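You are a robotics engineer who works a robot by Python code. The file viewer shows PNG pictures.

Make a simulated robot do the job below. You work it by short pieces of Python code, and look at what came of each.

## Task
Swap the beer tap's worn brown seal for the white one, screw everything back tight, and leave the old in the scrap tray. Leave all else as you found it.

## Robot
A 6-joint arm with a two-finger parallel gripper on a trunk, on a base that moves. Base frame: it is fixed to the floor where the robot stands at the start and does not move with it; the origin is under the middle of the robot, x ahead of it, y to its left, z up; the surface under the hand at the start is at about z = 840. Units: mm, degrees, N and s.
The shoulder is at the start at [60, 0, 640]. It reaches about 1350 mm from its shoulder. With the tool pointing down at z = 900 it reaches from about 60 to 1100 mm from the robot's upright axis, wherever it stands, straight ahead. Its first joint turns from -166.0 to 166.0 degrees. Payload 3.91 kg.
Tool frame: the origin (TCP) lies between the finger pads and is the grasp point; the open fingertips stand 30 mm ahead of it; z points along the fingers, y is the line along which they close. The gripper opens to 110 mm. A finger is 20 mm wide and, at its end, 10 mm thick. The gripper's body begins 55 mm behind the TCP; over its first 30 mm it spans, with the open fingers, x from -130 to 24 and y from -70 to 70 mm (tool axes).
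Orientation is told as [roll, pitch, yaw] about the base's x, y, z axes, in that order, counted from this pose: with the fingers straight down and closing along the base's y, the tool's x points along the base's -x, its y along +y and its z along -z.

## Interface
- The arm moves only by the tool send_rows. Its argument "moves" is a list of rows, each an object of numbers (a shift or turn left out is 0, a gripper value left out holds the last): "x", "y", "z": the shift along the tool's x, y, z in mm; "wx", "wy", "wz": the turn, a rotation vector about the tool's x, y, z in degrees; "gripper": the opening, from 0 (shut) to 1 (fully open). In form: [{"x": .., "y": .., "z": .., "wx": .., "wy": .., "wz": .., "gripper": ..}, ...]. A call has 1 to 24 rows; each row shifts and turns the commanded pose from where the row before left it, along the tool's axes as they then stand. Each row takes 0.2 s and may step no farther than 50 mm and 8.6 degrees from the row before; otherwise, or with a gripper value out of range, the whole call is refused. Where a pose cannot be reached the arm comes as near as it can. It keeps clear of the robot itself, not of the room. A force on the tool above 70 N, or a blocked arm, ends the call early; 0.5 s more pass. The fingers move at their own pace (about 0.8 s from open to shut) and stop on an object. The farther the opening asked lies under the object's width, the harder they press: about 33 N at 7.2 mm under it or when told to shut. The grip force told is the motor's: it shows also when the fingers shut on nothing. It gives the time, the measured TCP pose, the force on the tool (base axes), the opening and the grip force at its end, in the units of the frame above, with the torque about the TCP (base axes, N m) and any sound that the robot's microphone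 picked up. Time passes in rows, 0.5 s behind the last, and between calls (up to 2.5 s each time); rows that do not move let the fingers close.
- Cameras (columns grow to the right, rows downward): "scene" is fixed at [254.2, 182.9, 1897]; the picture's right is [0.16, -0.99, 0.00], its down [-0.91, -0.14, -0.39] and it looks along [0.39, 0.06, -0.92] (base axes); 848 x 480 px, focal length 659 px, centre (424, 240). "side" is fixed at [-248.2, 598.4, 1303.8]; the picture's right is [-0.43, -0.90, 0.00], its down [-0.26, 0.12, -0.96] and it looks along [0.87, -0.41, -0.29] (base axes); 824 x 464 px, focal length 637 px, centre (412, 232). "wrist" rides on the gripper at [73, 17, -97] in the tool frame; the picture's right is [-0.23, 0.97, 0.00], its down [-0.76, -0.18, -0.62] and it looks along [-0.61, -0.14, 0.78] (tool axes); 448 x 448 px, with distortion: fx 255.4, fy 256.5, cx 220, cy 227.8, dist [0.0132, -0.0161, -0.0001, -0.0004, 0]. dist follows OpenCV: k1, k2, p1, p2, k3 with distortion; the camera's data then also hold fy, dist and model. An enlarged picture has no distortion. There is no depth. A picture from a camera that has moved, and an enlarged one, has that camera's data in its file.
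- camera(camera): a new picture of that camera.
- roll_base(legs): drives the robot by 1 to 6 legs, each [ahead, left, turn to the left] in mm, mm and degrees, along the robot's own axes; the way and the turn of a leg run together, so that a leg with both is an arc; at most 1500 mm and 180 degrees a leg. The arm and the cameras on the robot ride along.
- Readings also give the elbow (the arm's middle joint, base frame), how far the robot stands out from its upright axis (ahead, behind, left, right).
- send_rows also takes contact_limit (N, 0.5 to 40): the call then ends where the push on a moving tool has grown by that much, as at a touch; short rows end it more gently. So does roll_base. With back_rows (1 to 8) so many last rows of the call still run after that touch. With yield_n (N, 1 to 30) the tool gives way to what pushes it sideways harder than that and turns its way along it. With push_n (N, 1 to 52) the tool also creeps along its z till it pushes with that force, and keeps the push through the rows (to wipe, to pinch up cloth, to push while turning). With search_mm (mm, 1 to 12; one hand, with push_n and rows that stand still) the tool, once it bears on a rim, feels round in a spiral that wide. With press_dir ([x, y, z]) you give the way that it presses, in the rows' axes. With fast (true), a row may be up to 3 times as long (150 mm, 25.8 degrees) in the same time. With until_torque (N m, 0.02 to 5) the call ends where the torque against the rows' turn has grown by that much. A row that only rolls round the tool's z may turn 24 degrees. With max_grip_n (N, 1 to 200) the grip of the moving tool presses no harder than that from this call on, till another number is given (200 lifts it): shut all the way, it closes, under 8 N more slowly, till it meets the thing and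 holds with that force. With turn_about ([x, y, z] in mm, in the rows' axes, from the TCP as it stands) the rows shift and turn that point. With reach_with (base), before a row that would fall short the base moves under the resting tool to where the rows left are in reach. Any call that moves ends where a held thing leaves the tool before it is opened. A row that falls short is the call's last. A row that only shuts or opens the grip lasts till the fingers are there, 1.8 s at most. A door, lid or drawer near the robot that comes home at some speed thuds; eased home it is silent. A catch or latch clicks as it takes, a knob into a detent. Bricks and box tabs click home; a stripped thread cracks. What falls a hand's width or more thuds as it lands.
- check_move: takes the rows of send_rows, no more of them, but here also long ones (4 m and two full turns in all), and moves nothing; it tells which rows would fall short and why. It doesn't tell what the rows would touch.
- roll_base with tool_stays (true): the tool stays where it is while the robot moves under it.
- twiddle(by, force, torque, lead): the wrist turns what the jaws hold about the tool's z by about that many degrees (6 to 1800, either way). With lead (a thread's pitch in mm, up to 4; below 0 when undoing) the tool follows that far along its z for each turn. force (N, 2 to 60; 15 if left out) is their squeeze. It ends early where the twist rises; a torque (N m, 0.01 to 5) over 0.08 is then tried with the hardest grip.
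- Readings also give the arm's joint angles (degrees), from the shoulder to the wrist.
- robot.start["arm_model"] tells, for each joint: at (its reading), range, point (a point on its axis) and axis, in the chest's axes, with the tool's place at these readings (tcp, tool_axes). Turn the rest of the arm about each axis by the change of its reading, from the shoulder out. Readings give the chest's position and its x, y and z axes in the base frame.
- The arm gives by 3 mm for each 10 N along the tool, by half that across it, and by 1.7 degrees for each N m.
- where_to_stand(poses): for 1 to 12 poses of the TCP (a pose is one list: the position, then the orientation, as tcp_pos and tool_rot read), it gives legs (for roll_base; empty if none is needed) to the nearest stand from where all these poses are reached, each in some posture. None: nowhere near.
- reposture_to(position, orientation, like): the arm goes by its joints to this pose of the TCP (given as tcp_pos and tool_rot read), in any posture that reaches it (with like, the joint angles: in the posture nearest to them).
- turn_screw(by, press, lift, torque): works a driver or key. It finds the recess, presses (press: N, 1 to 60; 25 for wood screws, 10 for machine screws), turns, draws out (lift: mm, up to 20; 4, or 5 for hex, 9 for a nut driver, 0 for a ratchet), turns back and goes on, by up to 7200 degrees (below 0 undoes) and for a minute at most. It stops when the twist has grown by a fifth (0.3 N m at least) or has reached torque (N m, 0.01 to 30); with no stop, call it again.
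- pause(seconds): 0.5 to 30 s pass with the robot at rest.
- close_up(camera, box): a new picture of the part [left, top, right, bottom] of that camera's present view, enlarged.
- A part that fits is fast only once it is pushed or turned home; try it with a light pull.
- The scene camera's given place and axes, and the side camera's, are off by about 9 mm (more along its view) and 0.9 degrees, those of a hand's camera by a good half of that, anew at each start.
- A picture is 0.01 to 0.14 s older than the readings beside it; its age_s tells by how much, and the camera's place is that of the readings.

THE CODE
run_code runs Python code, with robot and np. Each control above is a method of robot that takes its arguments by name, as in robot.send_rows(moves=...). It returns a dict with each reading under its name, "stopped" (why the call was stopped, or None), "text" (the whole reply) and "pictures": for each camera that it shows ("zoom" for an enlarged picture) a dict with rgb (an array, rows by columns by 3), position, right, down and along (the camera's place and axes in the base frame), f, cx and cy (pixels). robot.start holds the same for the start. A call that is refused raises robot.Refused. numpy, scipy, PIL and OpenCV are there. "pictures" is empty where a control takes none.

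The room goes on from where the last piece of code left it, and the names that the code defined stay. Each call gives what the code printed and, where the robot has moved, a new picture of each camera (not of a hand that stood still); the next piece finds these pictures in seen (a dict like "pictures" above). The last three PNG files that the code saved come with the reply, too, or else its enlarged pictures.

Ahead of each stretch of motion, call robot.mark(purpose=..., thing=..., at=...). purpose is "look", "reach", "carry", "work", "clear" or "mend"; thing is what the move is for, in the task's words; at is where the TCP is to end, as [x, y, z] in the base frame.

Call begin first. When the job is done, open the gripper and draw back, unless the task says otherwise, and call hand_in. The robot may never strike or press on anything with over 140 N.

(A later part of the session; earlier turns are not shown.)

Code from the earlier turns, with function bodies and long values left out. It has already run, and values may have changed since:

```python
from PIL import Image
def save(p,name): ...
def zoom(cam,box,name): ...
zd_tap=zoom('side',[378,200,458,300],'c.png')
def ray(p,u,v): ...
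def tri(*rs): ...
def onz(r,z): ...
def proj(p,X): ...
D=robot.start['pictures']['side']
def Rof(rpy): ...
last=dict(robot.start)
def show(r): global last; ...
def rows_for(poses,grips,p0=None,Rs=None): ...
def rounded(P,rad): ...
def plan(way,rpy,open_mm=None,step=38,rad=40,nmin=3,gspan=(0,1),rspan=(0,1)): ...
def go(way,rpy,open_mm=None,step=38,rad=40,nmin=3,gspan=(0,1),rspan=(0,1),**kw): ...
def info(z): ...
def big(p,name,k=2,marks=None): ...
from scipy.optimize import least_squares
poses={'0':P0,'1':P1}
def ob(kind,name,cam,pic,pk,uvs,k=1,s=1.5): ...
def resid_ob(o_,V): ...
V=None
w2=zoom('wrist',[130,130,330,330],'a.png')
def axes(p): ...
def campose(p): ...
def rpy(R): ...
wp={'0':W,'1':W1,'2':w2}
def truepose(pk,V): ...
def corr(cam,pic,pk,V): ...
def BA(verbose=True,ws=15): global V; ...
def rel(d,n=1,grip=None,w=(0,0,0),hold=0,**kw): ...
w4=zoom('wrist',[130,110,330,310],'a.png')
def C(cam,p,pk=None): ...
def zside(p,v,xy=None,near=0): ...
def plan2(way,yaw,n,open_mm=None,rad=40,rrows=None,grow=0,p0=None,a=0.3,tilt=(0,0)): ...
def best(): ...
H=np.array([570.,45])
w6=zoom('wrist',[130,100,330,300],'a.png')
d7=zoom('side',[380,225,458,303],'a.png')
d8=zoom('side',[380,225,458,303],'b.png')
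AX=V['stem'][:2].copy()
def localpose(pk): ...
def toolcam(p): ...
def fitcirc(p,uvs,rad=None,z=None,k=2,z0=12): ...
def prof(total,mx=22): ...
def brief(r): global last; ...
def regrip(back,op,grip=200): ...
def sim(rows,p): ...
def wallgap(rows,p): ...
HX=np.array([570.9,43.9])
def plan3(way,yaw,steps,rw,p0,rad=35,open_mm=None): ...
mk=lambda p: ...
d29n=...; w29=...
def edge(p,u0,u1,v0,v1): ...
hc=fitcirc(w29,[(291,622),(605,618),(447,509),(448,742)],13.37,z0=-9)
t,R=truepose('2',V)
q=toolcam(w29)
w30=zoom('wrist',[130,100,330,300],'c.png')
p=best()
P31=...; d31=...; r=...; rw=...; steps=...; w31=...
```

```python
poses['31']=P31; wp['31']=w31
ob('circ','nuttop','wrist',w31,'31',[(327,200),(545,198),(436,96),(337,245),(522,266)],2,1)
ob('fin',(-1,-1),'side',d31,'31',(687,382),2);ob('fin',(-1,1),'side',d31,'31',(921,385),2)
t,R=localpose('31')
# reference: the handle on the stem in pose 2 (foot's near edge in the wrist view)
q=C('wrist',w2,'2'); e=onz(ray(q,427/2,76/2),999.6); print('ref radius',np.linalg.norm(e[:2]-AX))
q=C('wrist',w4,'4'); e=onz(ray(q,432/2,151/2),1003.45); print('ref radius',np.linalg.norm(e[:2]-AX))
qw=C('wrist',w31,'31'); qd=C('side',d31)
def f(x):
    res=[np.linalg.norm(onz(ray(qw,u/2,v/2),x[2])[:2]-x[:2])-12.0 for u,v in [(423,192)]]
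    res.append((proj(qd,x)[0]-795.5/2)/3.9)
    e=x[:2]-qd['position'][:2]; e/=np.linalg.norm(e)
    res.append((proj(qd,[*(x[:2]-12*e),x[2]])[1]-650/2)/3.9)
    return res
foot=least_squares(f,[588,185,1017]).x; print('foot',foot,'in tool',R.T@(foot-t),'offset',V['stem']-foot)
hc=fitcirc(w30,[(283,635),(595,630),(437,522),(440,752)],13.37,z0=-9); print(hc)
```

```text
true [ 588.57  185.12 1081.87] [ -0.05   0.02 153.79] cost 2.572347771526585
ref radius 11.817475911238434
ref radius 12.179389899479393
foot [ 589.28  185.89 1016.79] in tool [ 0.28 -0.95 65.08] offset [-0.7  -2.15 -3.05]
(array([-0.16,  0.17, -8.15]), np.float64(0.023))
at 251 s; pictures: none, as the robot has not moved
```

```python
r=rel([-0.6,-2.0,-1.5],n=2)
P32=dict(last); print(best())
w32=zoom('wrist',[130,100,330,300],'a.png'); big(w32,'a.png')
d32=zoom('side',[380,190,458,268],'b.png'); big(d32,'b.png')
```

```text
clock: 251.5
tcp_pos: [589.1, 183.3, 1081.1]
tool_rot: [0.0, 0.0, 153.8]
force: [0.3, -0.4, -1.3]
moment: [0.01, -0.03, -0.02]
opening: 28.2
gripper_force: 32.6
joint angles: [-19.2, -3.6, 0.0, 92.8, 0.0, 90.6, -134.6]
joints allow a turn about the tool's z of: [300.0, -30.0]
[ 589.04  183.58 1081.17]
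at 251 s; pictures: scene, wrist, side, a.png, b.png
```

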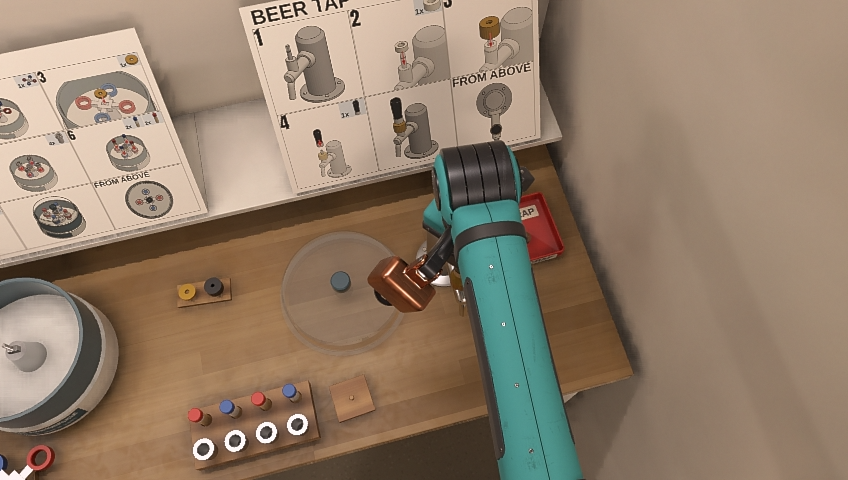

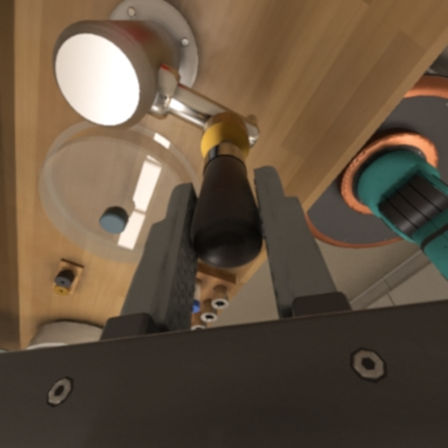

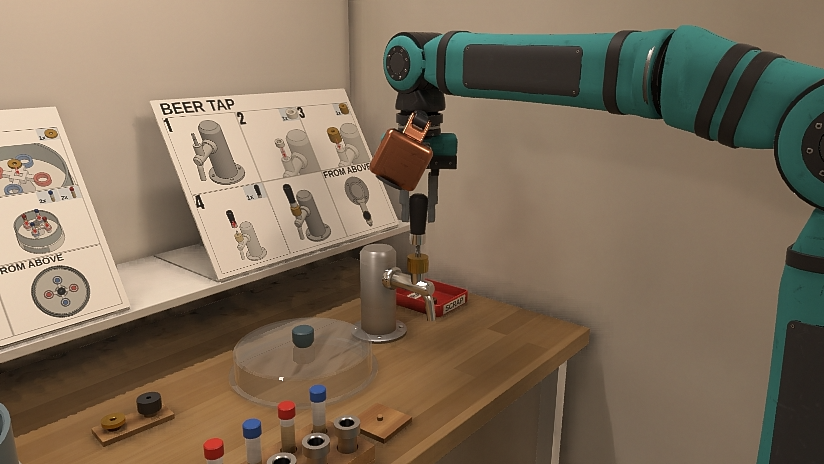

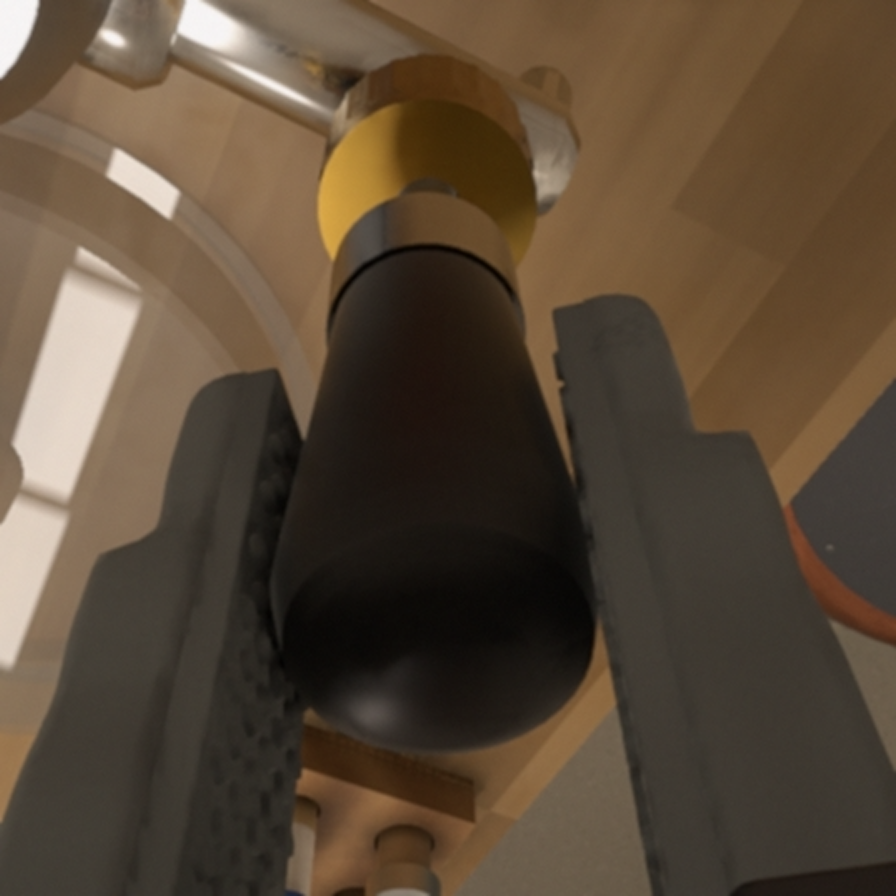

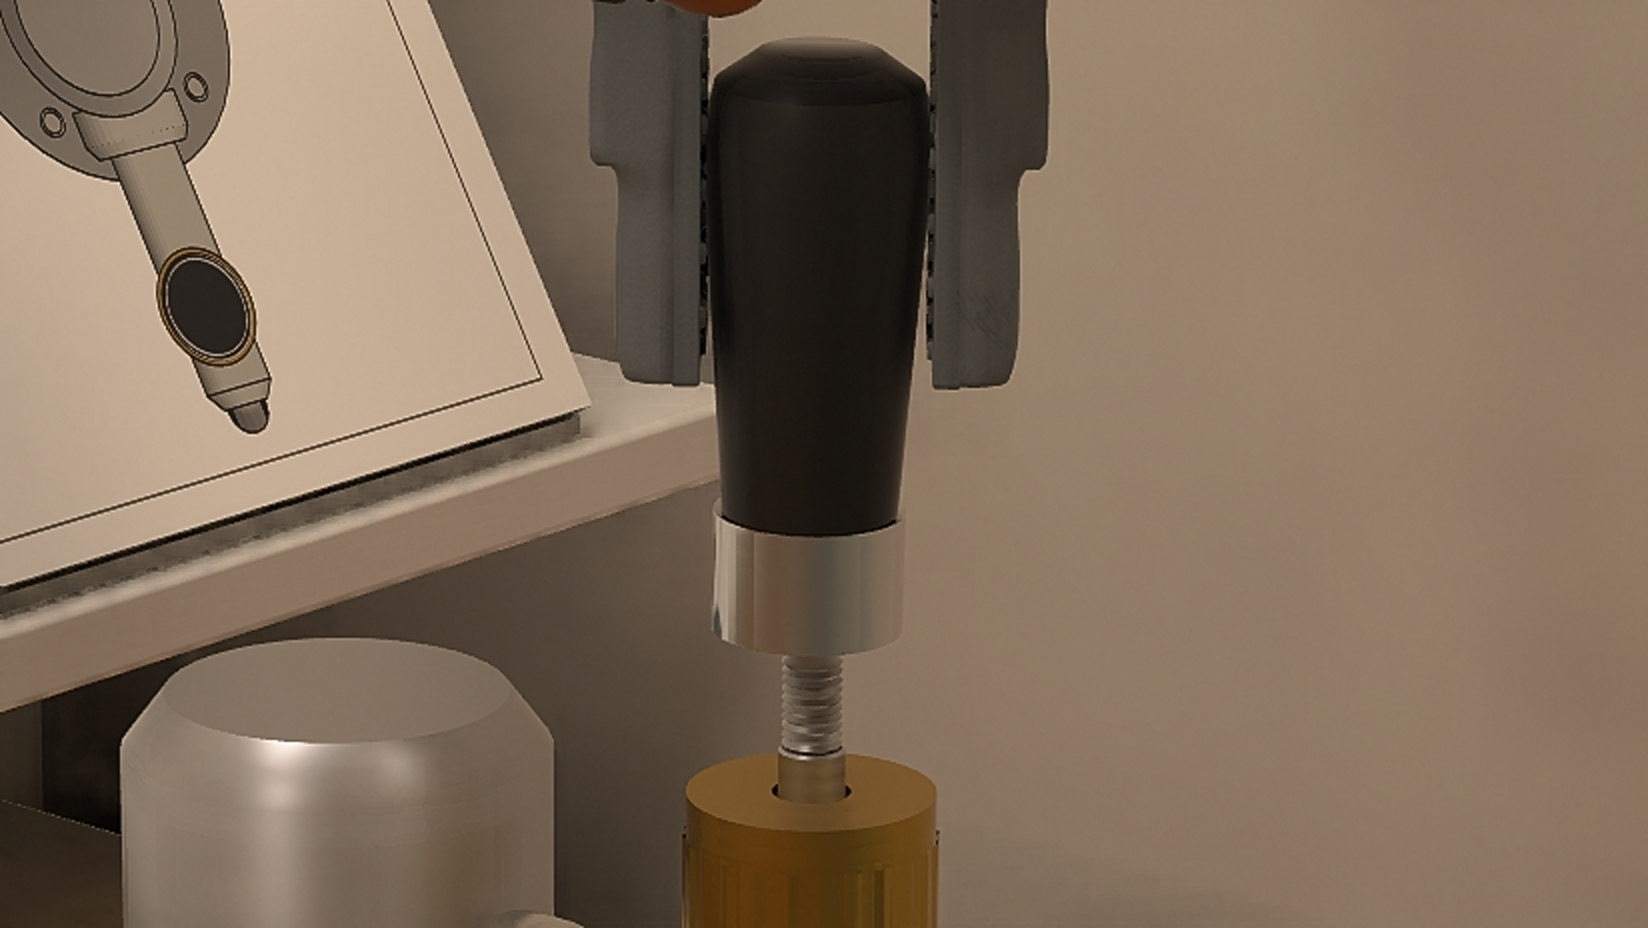

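```python
R=Rof(last['tool_rot'])
zs=np.cumsum([0.8,1.5,1.5,2,2,2,1.5,1.2,1.2,1.2,1.0])
rows=rows_for([(np.array([-0.45,-0.3,-z]),R) for z in zs],[None]*len(zs),p0=np.zeros(3),Rs=R)
r=show(robot.send_rows(moves=rows,contact_limit=4))
P33=dict(last); print(best())
w33=zoom('wrist',[130,100,330,300],'a.png'); big(w33,'a.png')
d33=zoom('side',[380,190,458,268],'b.png'); big(d33,'b.png')
```

```text
clock: 253.7
tcp_pos: [589.0, 183.6, 1069.6]
tool_rot: [0.0, 0.1, 153.7]
force: [3.0, 2.0, -1.9]
moment: [-0.07, 0.01, 0.01]
opening: 28.2
gripper_force: 33.0
joint angles: [-19.2, -3.7, 0.0, 94.1, -0.1, 89.4, -134.6]
joints allow a turn about the tool's z of: [300.0, -30.0]
stopped in row 9: the force on the tool changed by as much as was asked; the commanded pose now lies on the row's line, as far along as the tool got
[ 588.31  183.73 1069.68]
at 254 s; pictures: scene, wrist, side, a.png, b.png
```

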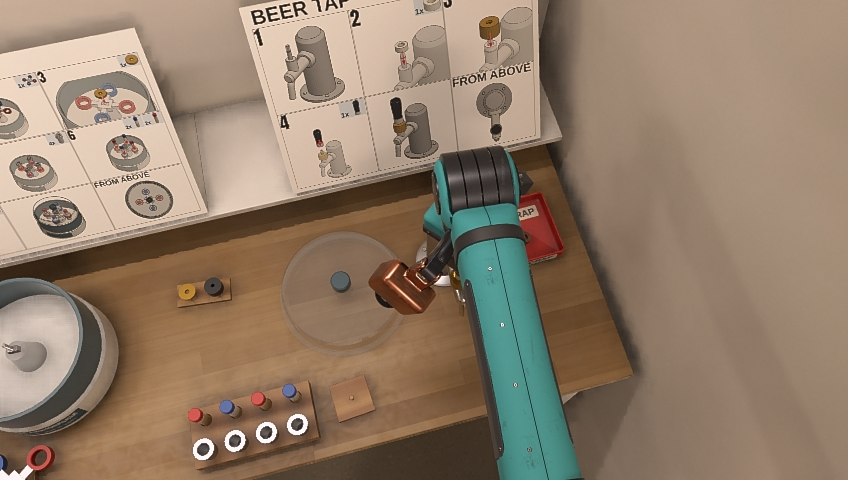

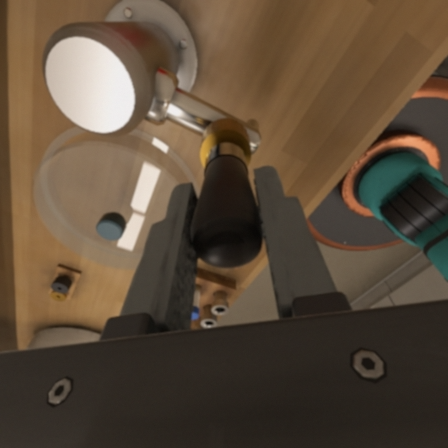

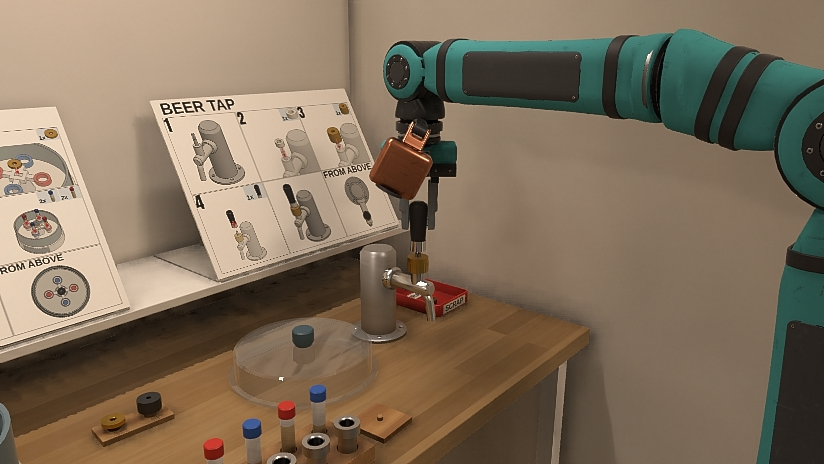

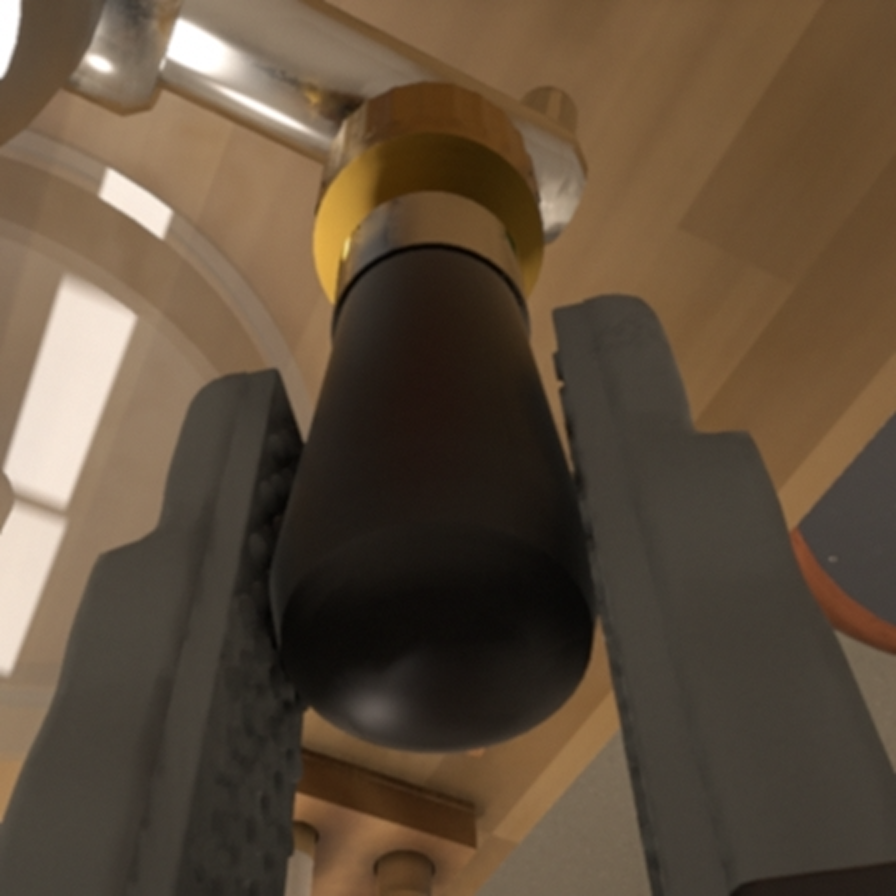

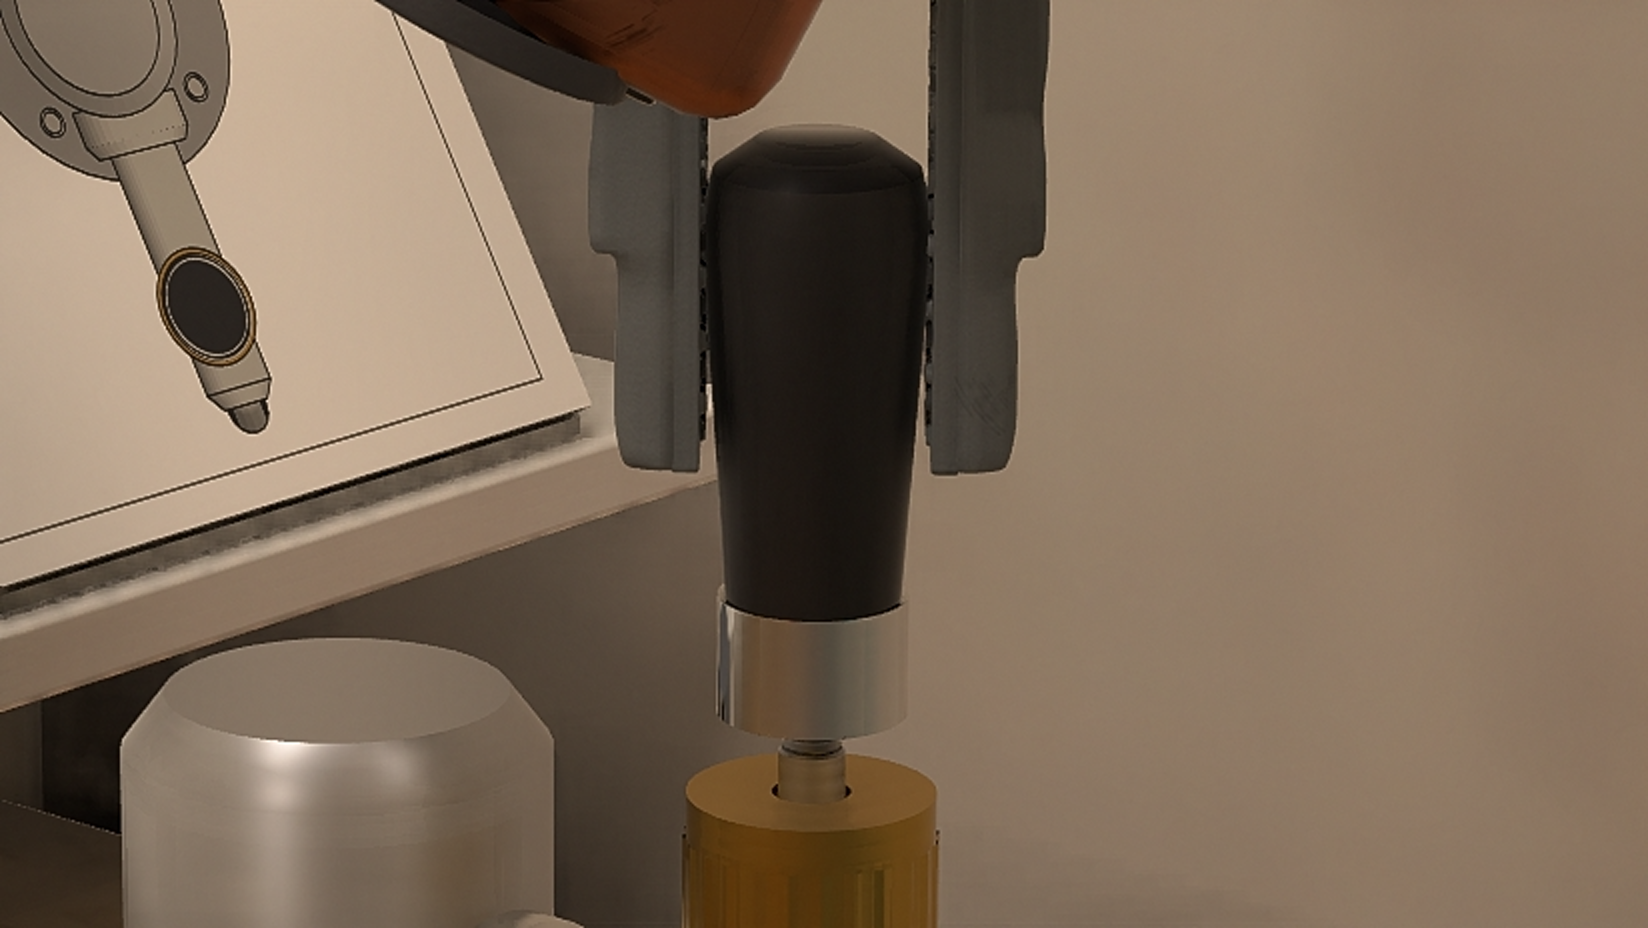

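```python
robot.mark(purpose='work',thing='screw the black tap handle tight',at=[*AX,1064])
R=Rof(last['tool_rot']); d=R.T@np.array([0.4,0.3,-0.3])
r=brief(robot.send_rows(moves=[dict(x=d[0],y=d[1],z=d[2],wz=3)]+prof(282),push_n=4,until_torque=0.15))
w34=zoom('wrist',[130,100,330,300],'a.png'); big(w34,'a.png')
d34=zoom('side',[380,190,458,268],'b.png'); big(d34,'b.png')
```

```text
258.1 [588.1, 184.1, 1069.8] [0.1, 0.0, -130.8] F [4.3, 1.7, 0.1] M [0.04, -0.02, 0.06] open 28.2 33.0 j7 150.0 None []
at 258 s; pictures: scene, wrist, side, a.png, b.png
```

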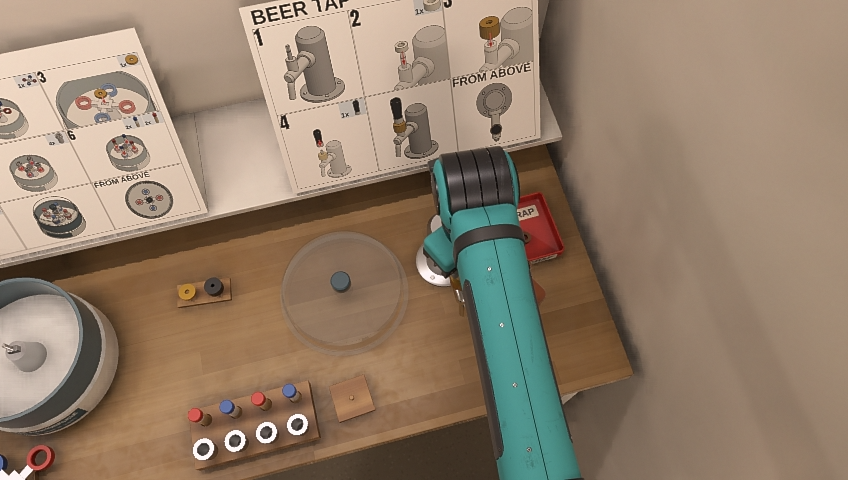

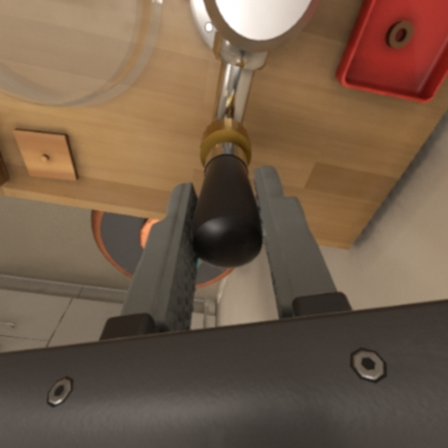

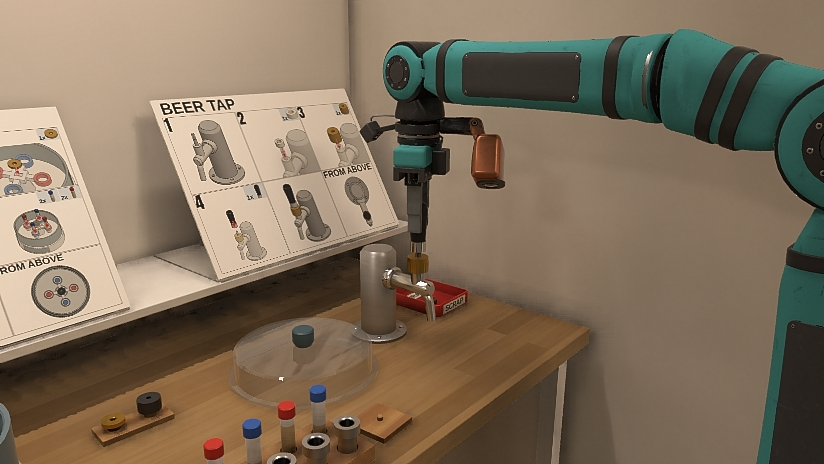

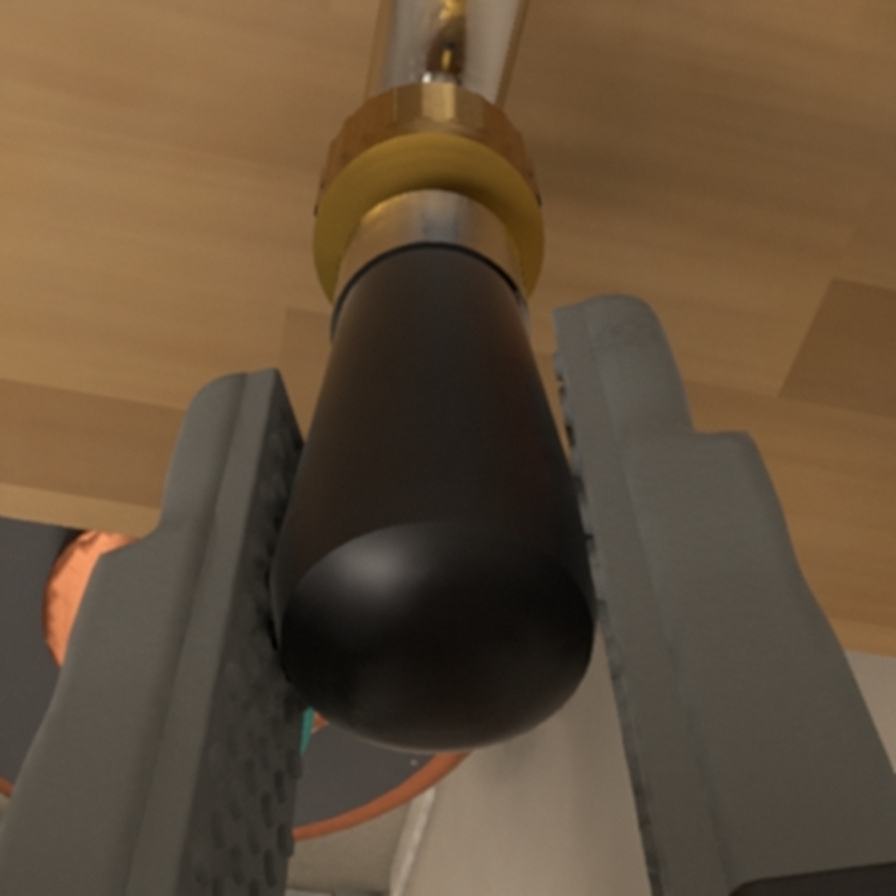

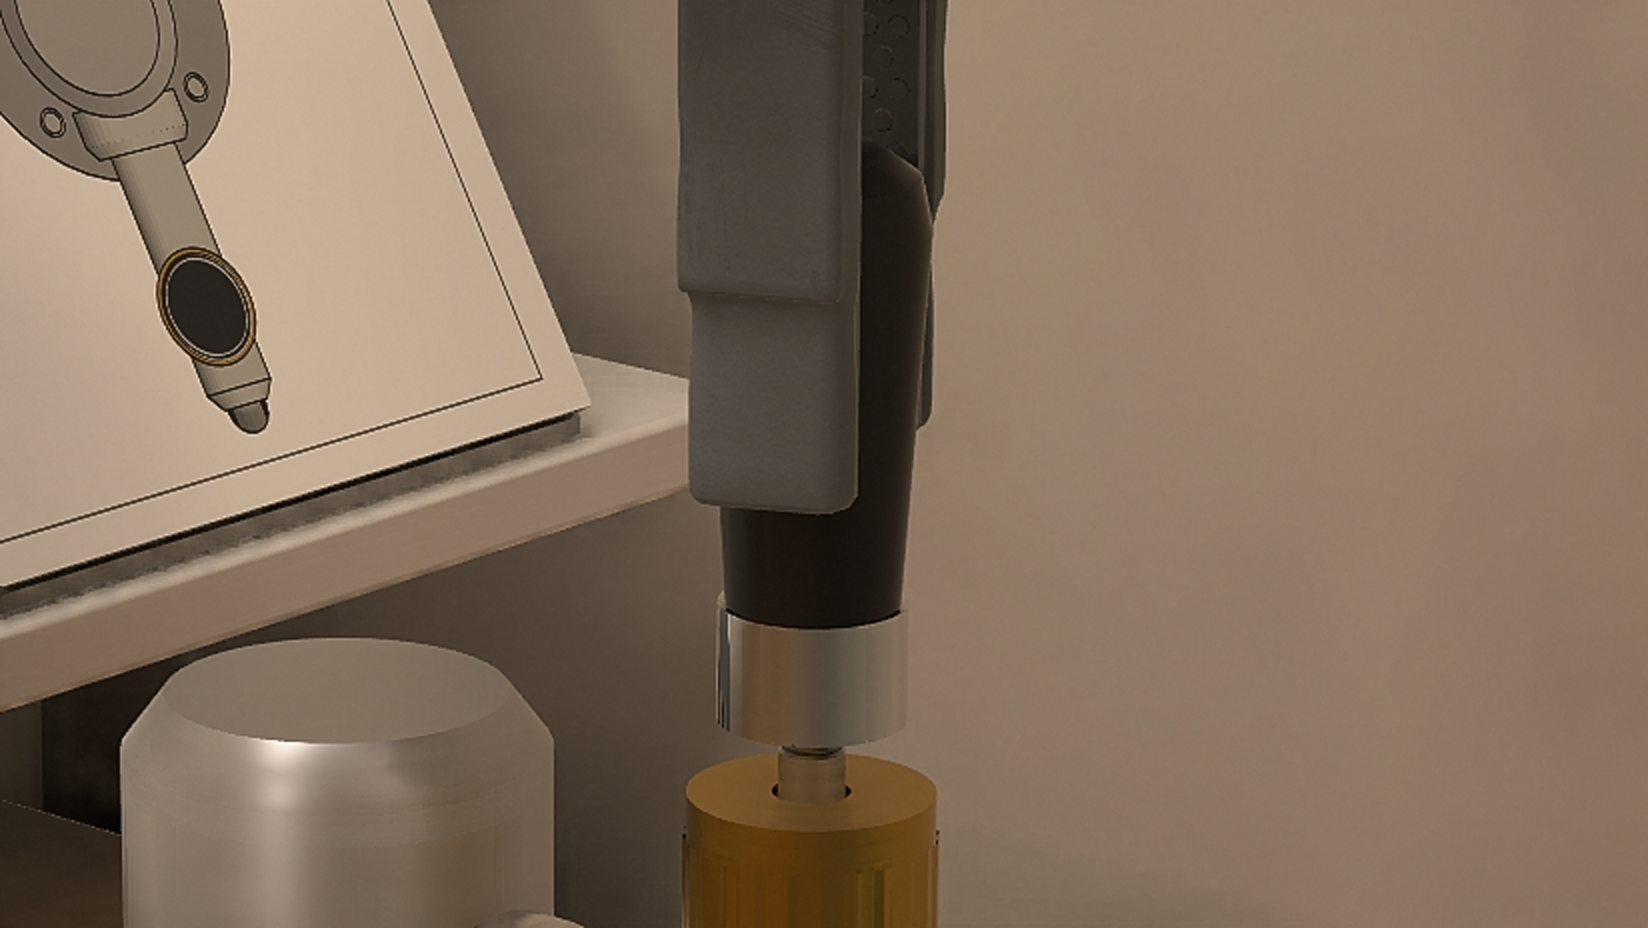

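```python
def regrip(back,op,grip=200,dz=0.0):
    R=Rof(last['tool_rot']); F=np.array(last['force']); d=R.T@np.array([0.1*F[0],0.1*F[1],dz])
    return brief(robot.send_rows(moves=[dict(gripper=op/110),dict(x=d[0],y=d[1],z=d[2],wz=-4)]+prof(-(back-4),24)+[dict(x=0),dict(gripper=0)],max_grip_n=grip))
tot=285
for i in range(3):
    r=regrip(305,38)
    if r['stopped'] or np.linalg.norm(r['force'])>12: break
    j0=r['joint angles'][-1]
    r=brief(robot.send_rows(moves=prof(305),push_n=2,until_torque=0.15)); tot+=r['joint angles'][-1]-j0
    if r['stopped'] or np.linalg.norm(r['force'])>15: break
print(tot)
w35=zoom('wrist',[130,100,330,300],'a.png'); big(w35,'a.png')
d35=zoom('side',[380,190,458,268],'b.png'); big(d35,'b.png')
```

```text
263.7 [589.1, 183.0, 1068.0] [0.0, 0.2, 173.6] F [0.5, 2.9, 1.0] M [0.04, 0.02, -0.05] open 28.3 32.8 j7 -154.5 None []
268.3 [588.4, 183.4, 1065.9] [0.0, 0.1, -131.2] F [-1.0, 1.8, 0.2] M [0.06, 0.2, 0.0] open 28.3 33.5 j7 150.3 None []
272.8 [588.4, 183.7, 1065.5] [-0.3, 0.3, 174.0] F [1.0, 3.9, 0.2] M [0.0, 0.08, -0.04] open 28.2 33.4 j7 -154.9 None []
277.4 [589.8, 184.1, 1064.5] [0.0, -0.1, -131.0] F [3.8, 2.7, 1.2] M [0.06, 0.26, 0.04] open 28.2 32.9 j7 150.2 None []
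283.1 [588.4, 183.6, 1063.6] [-0.1, 0.4, 174.0] F [3.9, 2.3, 0.0] M [0.1, -0.08, -0.04] open 28.2 32.9 j7 -154.8 None []
287.6 [588.9, 184.0, 1062.8] [0.0, 0.2, -131.4] F [4.8, 2.1, 0.8] M [0.05, 0.25, 0.05] open 28.2 32.8 j7 150.7 None []
1200.4
at 288 s; pictures: scene, wrist, side, a.png, b.png
```

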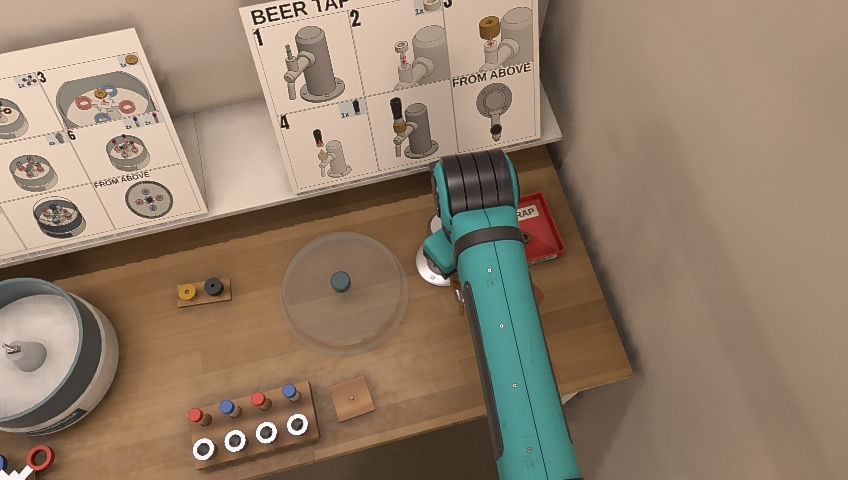

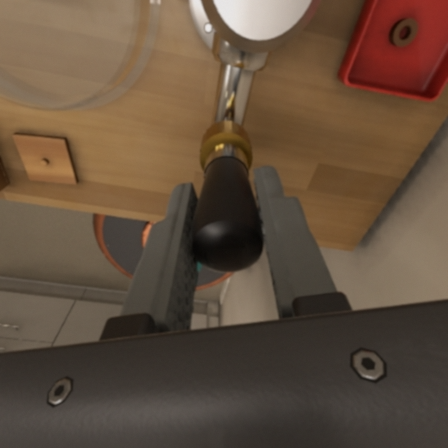

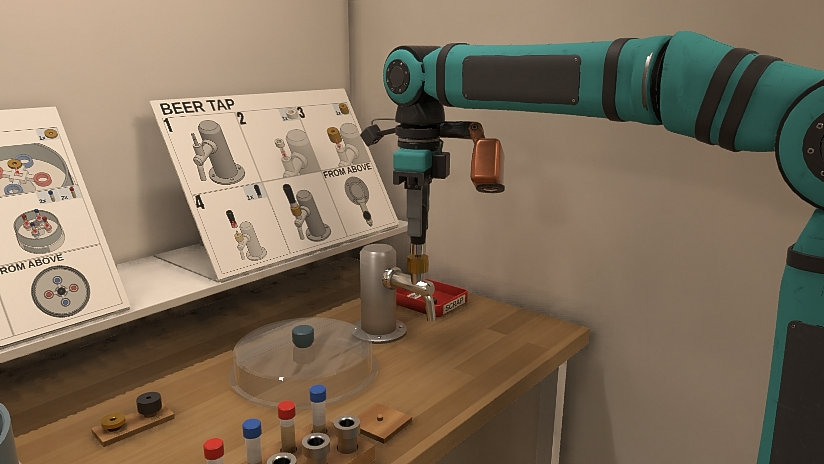

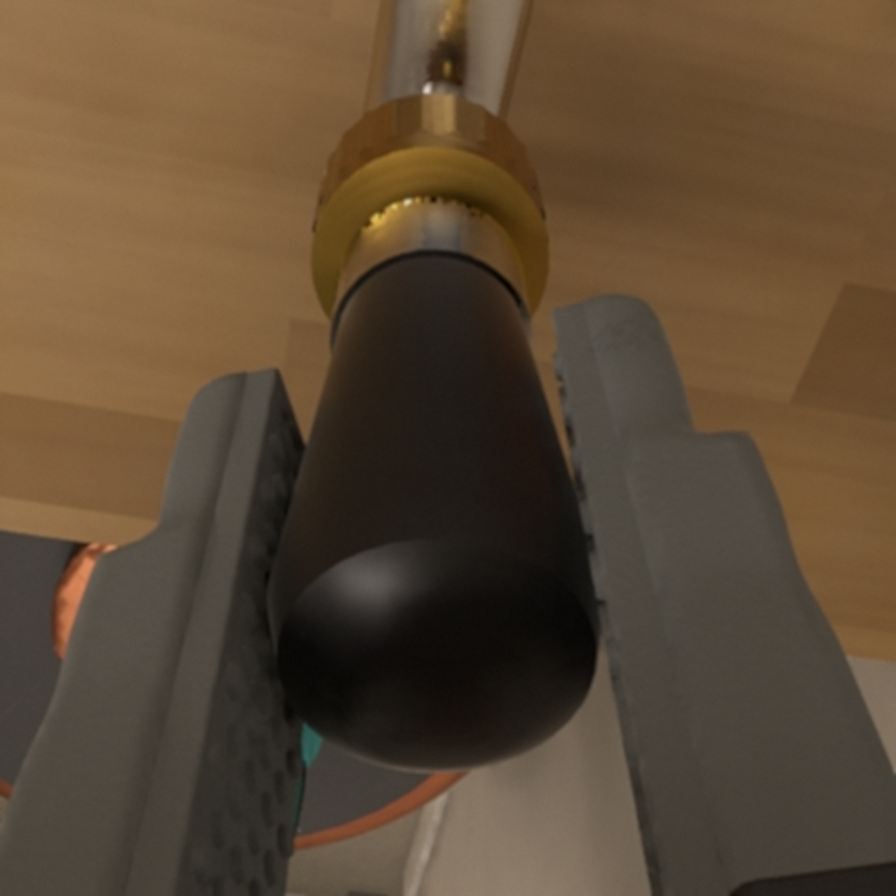

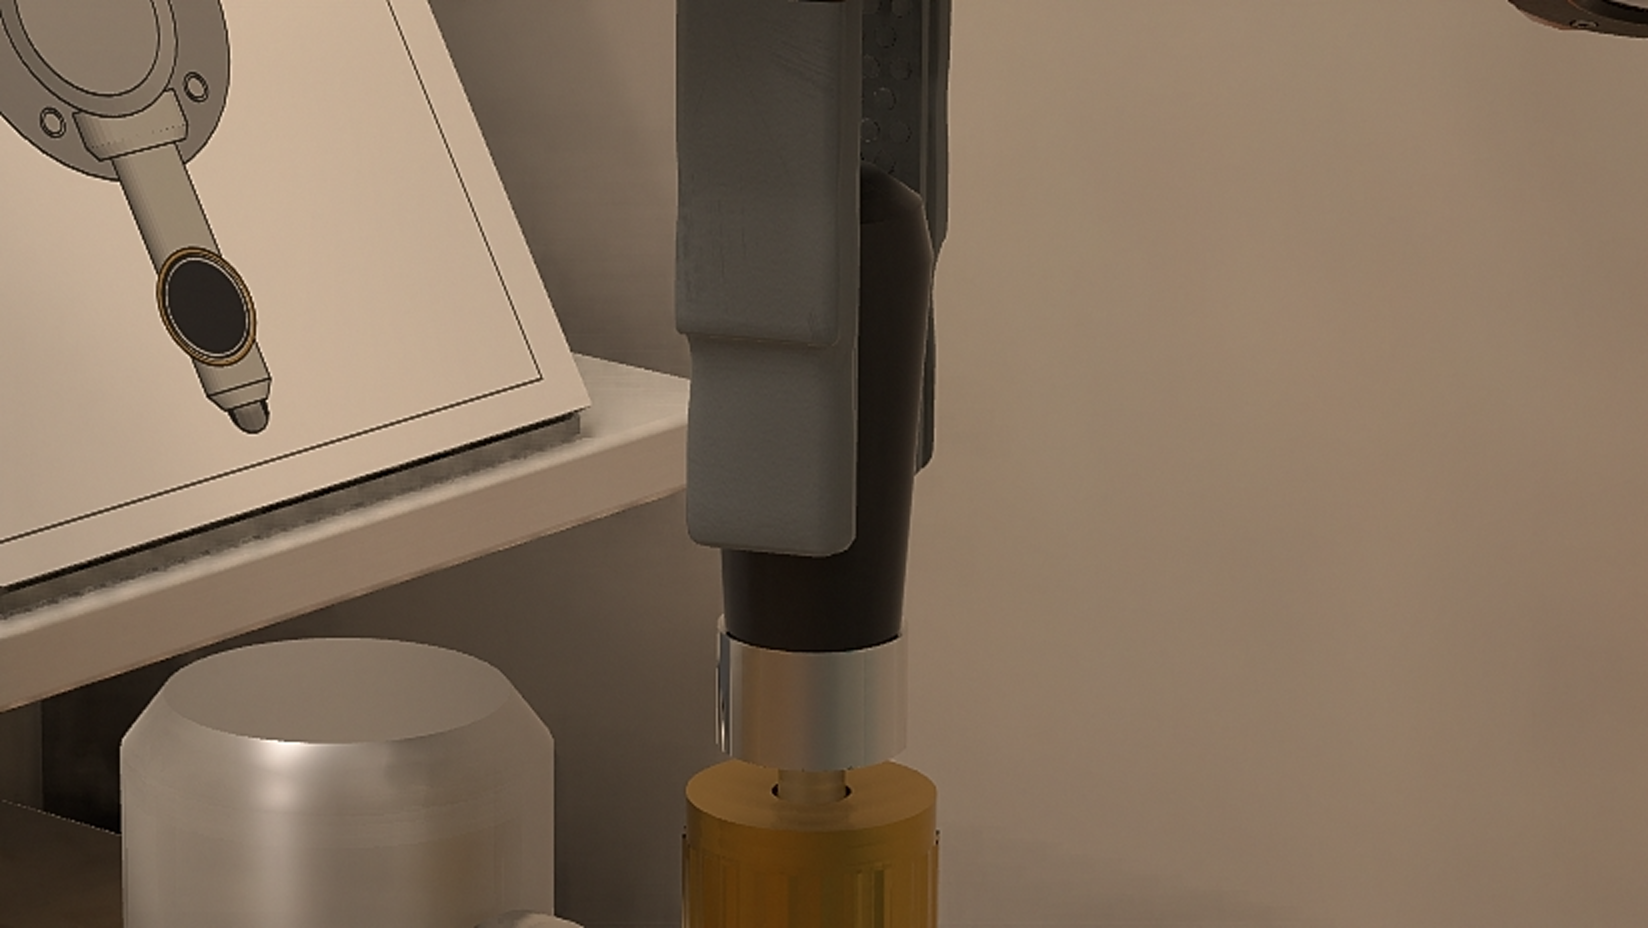

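```python
r=regrip(295,38,dz=0.5); j0=r['joint angles'][-1]
rows=[dict(wz=float(a)) for a in [8,16,22,22,22,22,22,20,18,15,12,10,8,6,5,5,4,4,4,4,4,4,4,4]]
r=show(robot.send_rows(moves=rows,push_n=2,until_torque=0.25)); tot+=r['joint angles'][-1]-j0; print(tot)
d36=zoom('side',[380,190,458,268],'b.png'); big(d36,'b.png')
```

```text
293.1 [589.2, 183.8, 1062.6] [0.0, 0.2, 163.9] F [3.2, -0.6, -0.2] M [0.05, -0.14, -0.04] open 28.0 32.9 j7 -144.7 None []
clock: 298.2
tcp_pos: [589.6, 182.8, 1062.0]
tool_rot: [0.0, -0.1, -73.9]
force: [-1.2, 3.5, 0.9]
moment: [0.03, 0.0, -0.28]
opening: 28.0
gripper_force: 33.2
joint angles: [-19.2, -3.6, 0.0, 94.9, -0.1, 88.7, 93.1]
joints allow a turn about the tool's z of: [80.0, -260.0]
stopped in row 18: the torque grew by the amount asked; the commanded pose is now the measured one
1438.2
at 298 s; pictures: scene, wrist, side, b.png
```

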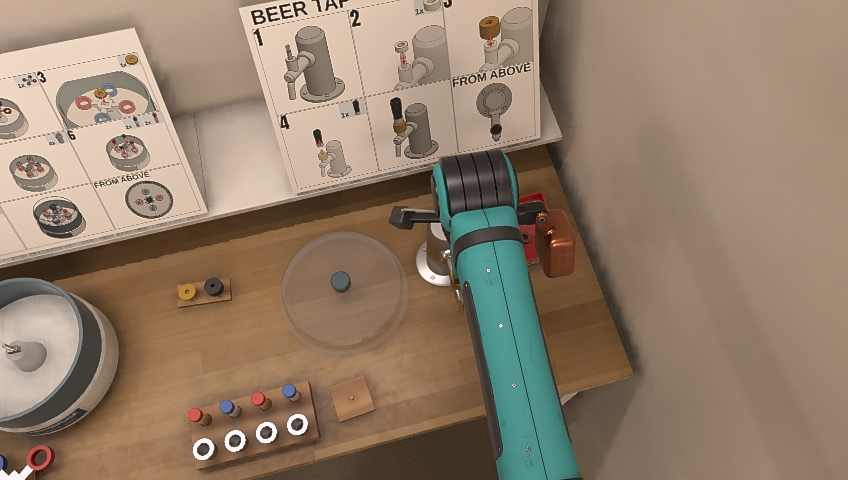

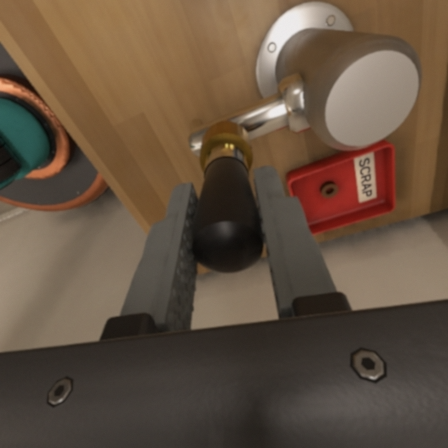

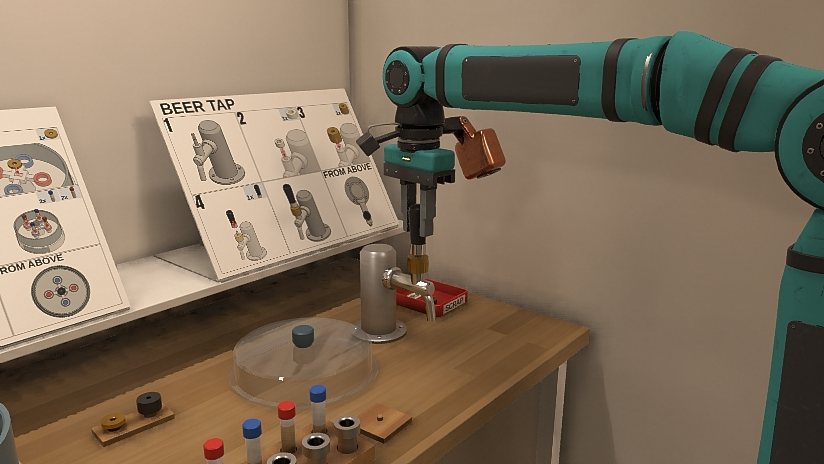

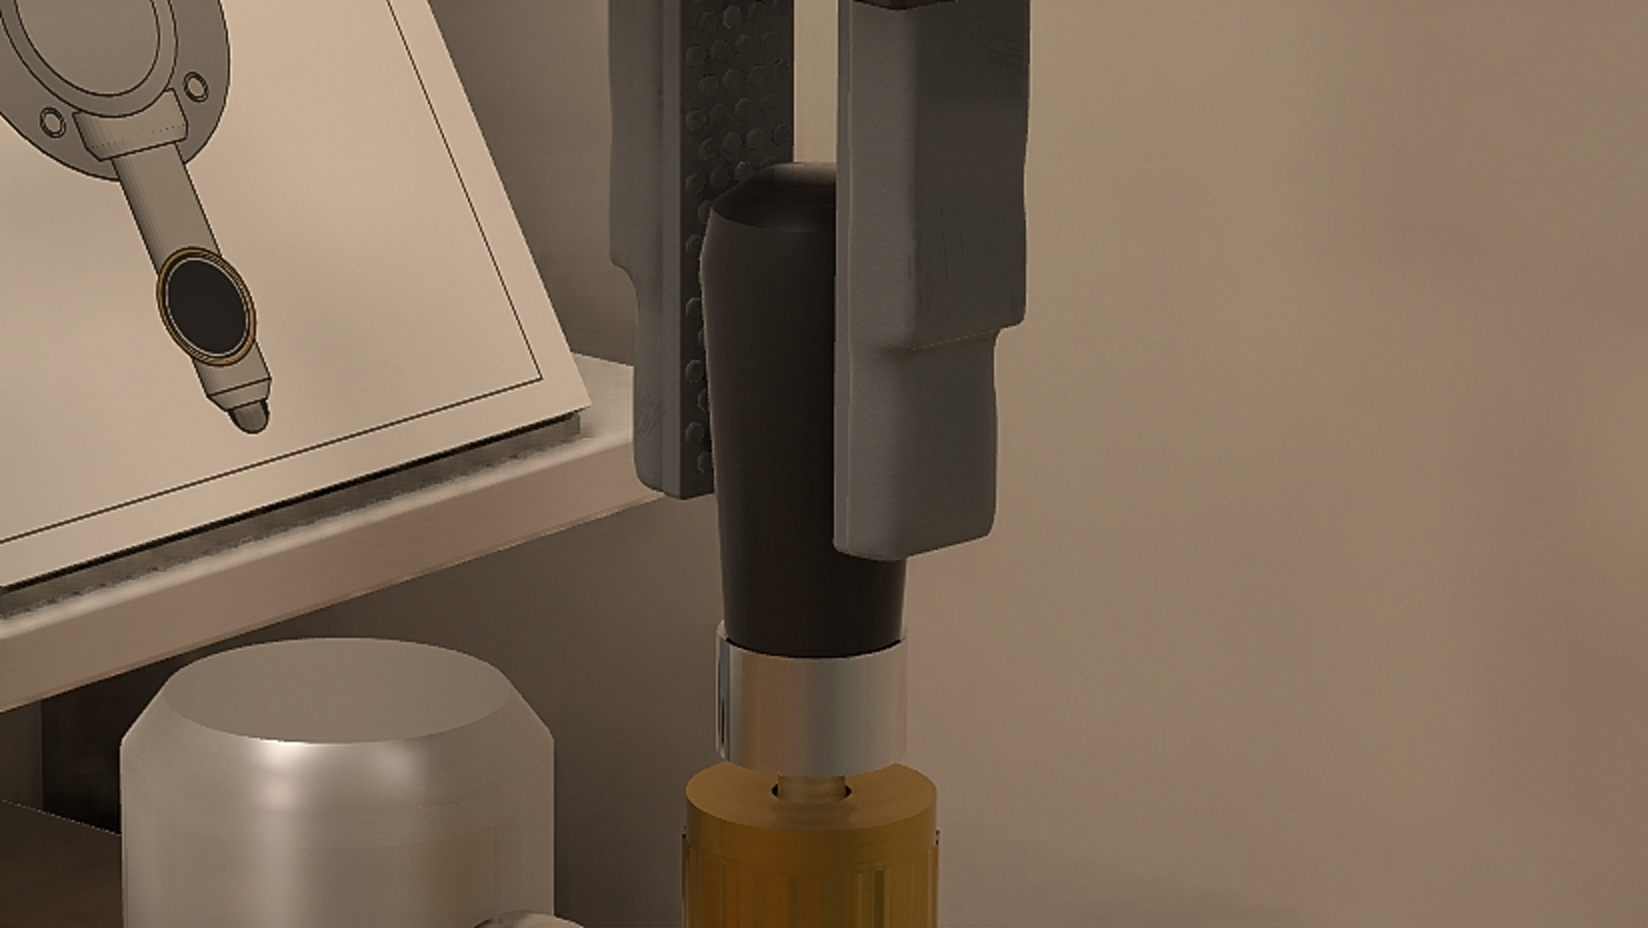

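```python
r=brief(robot.send_rows(moves=[dict(wz=1.5)]*4))
for i in range(2):
    if r['moment'][2]>0.45 or r['stopped']: break
    r=brief(robot.send_rows(moves=[dict(wz=1.5)]*2))
print(r['text'])
```

```text
299.5 [589.6, 182.9, 1062.0] [-0.1, -0.1, -78.4] F [2.8, 1.7, 0.8] M [0.04, -0.11, 0.38] open 28.0 33.1 j7 97.7 None []
300.2 [589.6, 183.3, 1062.0] [-0.1, -0.3, -80.8] F [0.0, -0.2, 1.4] M [-0.04, 0.02, 0.61] open 28.5 32.6 j7 100.2 None []
clock: 300.2
tcp_pos: [589.6, 183.3, 1062.0]
tool_rot: [-0.1, -0.3, -80.8]
force: [0.0, -0.2, 1.4]
moment: [-0.04, 0.02, 0.61]
opening: 28.5
gripper_force: 32.6
joint angles: [-19.4, -3.6, 0.0, 94.8, -0.3, 88.8, 100.2]
elbow: [66.8, 0.0, 1233.4]
joints allow a turn about the tool's z of: [70.0, -270.0]
robot x, y, heading: [-1.0, 1.4, -0.2]
stands out: [648.0, 305.0, 305.0, 305.0]
chest position: [61.4, 0.1, 638.6]
chest axes: [[1.0, 0.0, -0.0027], [0.0, 1.0, -0.0006], [0.0027, 0.0006, 1.0]]
at 300 s; pictures: scene, wrist, side
```

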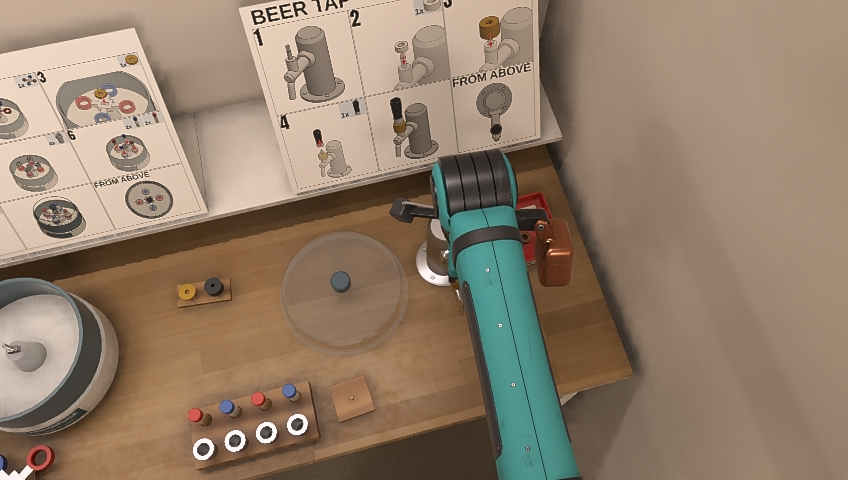

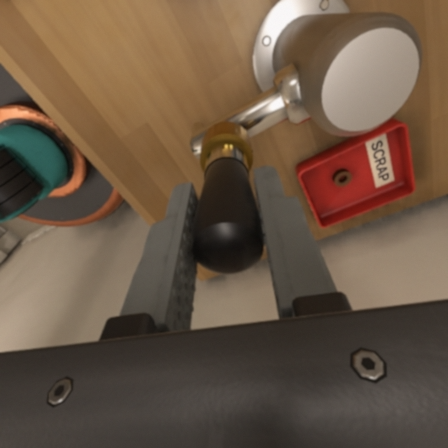

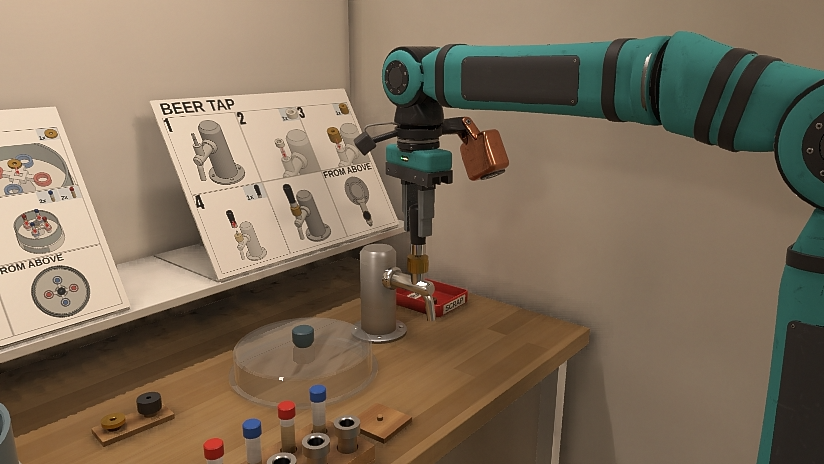

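```python
robot.mark(purpose='clear',thing='black tap handle',at=[490,270,1200])
r=brief(robot.send_rows(moves=[dict(gripper=60/110)]))
p=best()
r=brief(robot.send_rows(moves=plan2([[p[0],p[1],1175],[490,270,1200]],last['tool_rot'][2],9,rad=45,p0=p,open_mm=110)))
df=zoom('side',[378,200,458,300],'a.png')
Image.fromarray(np.hstack([zd_tap['rgb'][:,300:520],df['rgb'][:,300:520]])).resize((880,928),Image.BICUBIC).save('a.png')
sf=zoom('scene',[400,185,580,325],'b.png')
```

```text
300.7 [589.8, 182.8, 1061.8] [-0.2, -0.2, -82.1] F [0.4, 0.0, -0.6] M [0.01, -0.01, 0.0] open 60.3 0.1 j7 101.6 None []
303.0 [488.3, 268.6, 1200.7] [0.1, 0.0, -82.4] F [-0.3, 0.9, -0.2] M [0.0, 0.0, 0.01] open 110.1 0.0 j7 114.7 None []
at 303 s; pictures: scene, wrist, side, a.png, b.png
```

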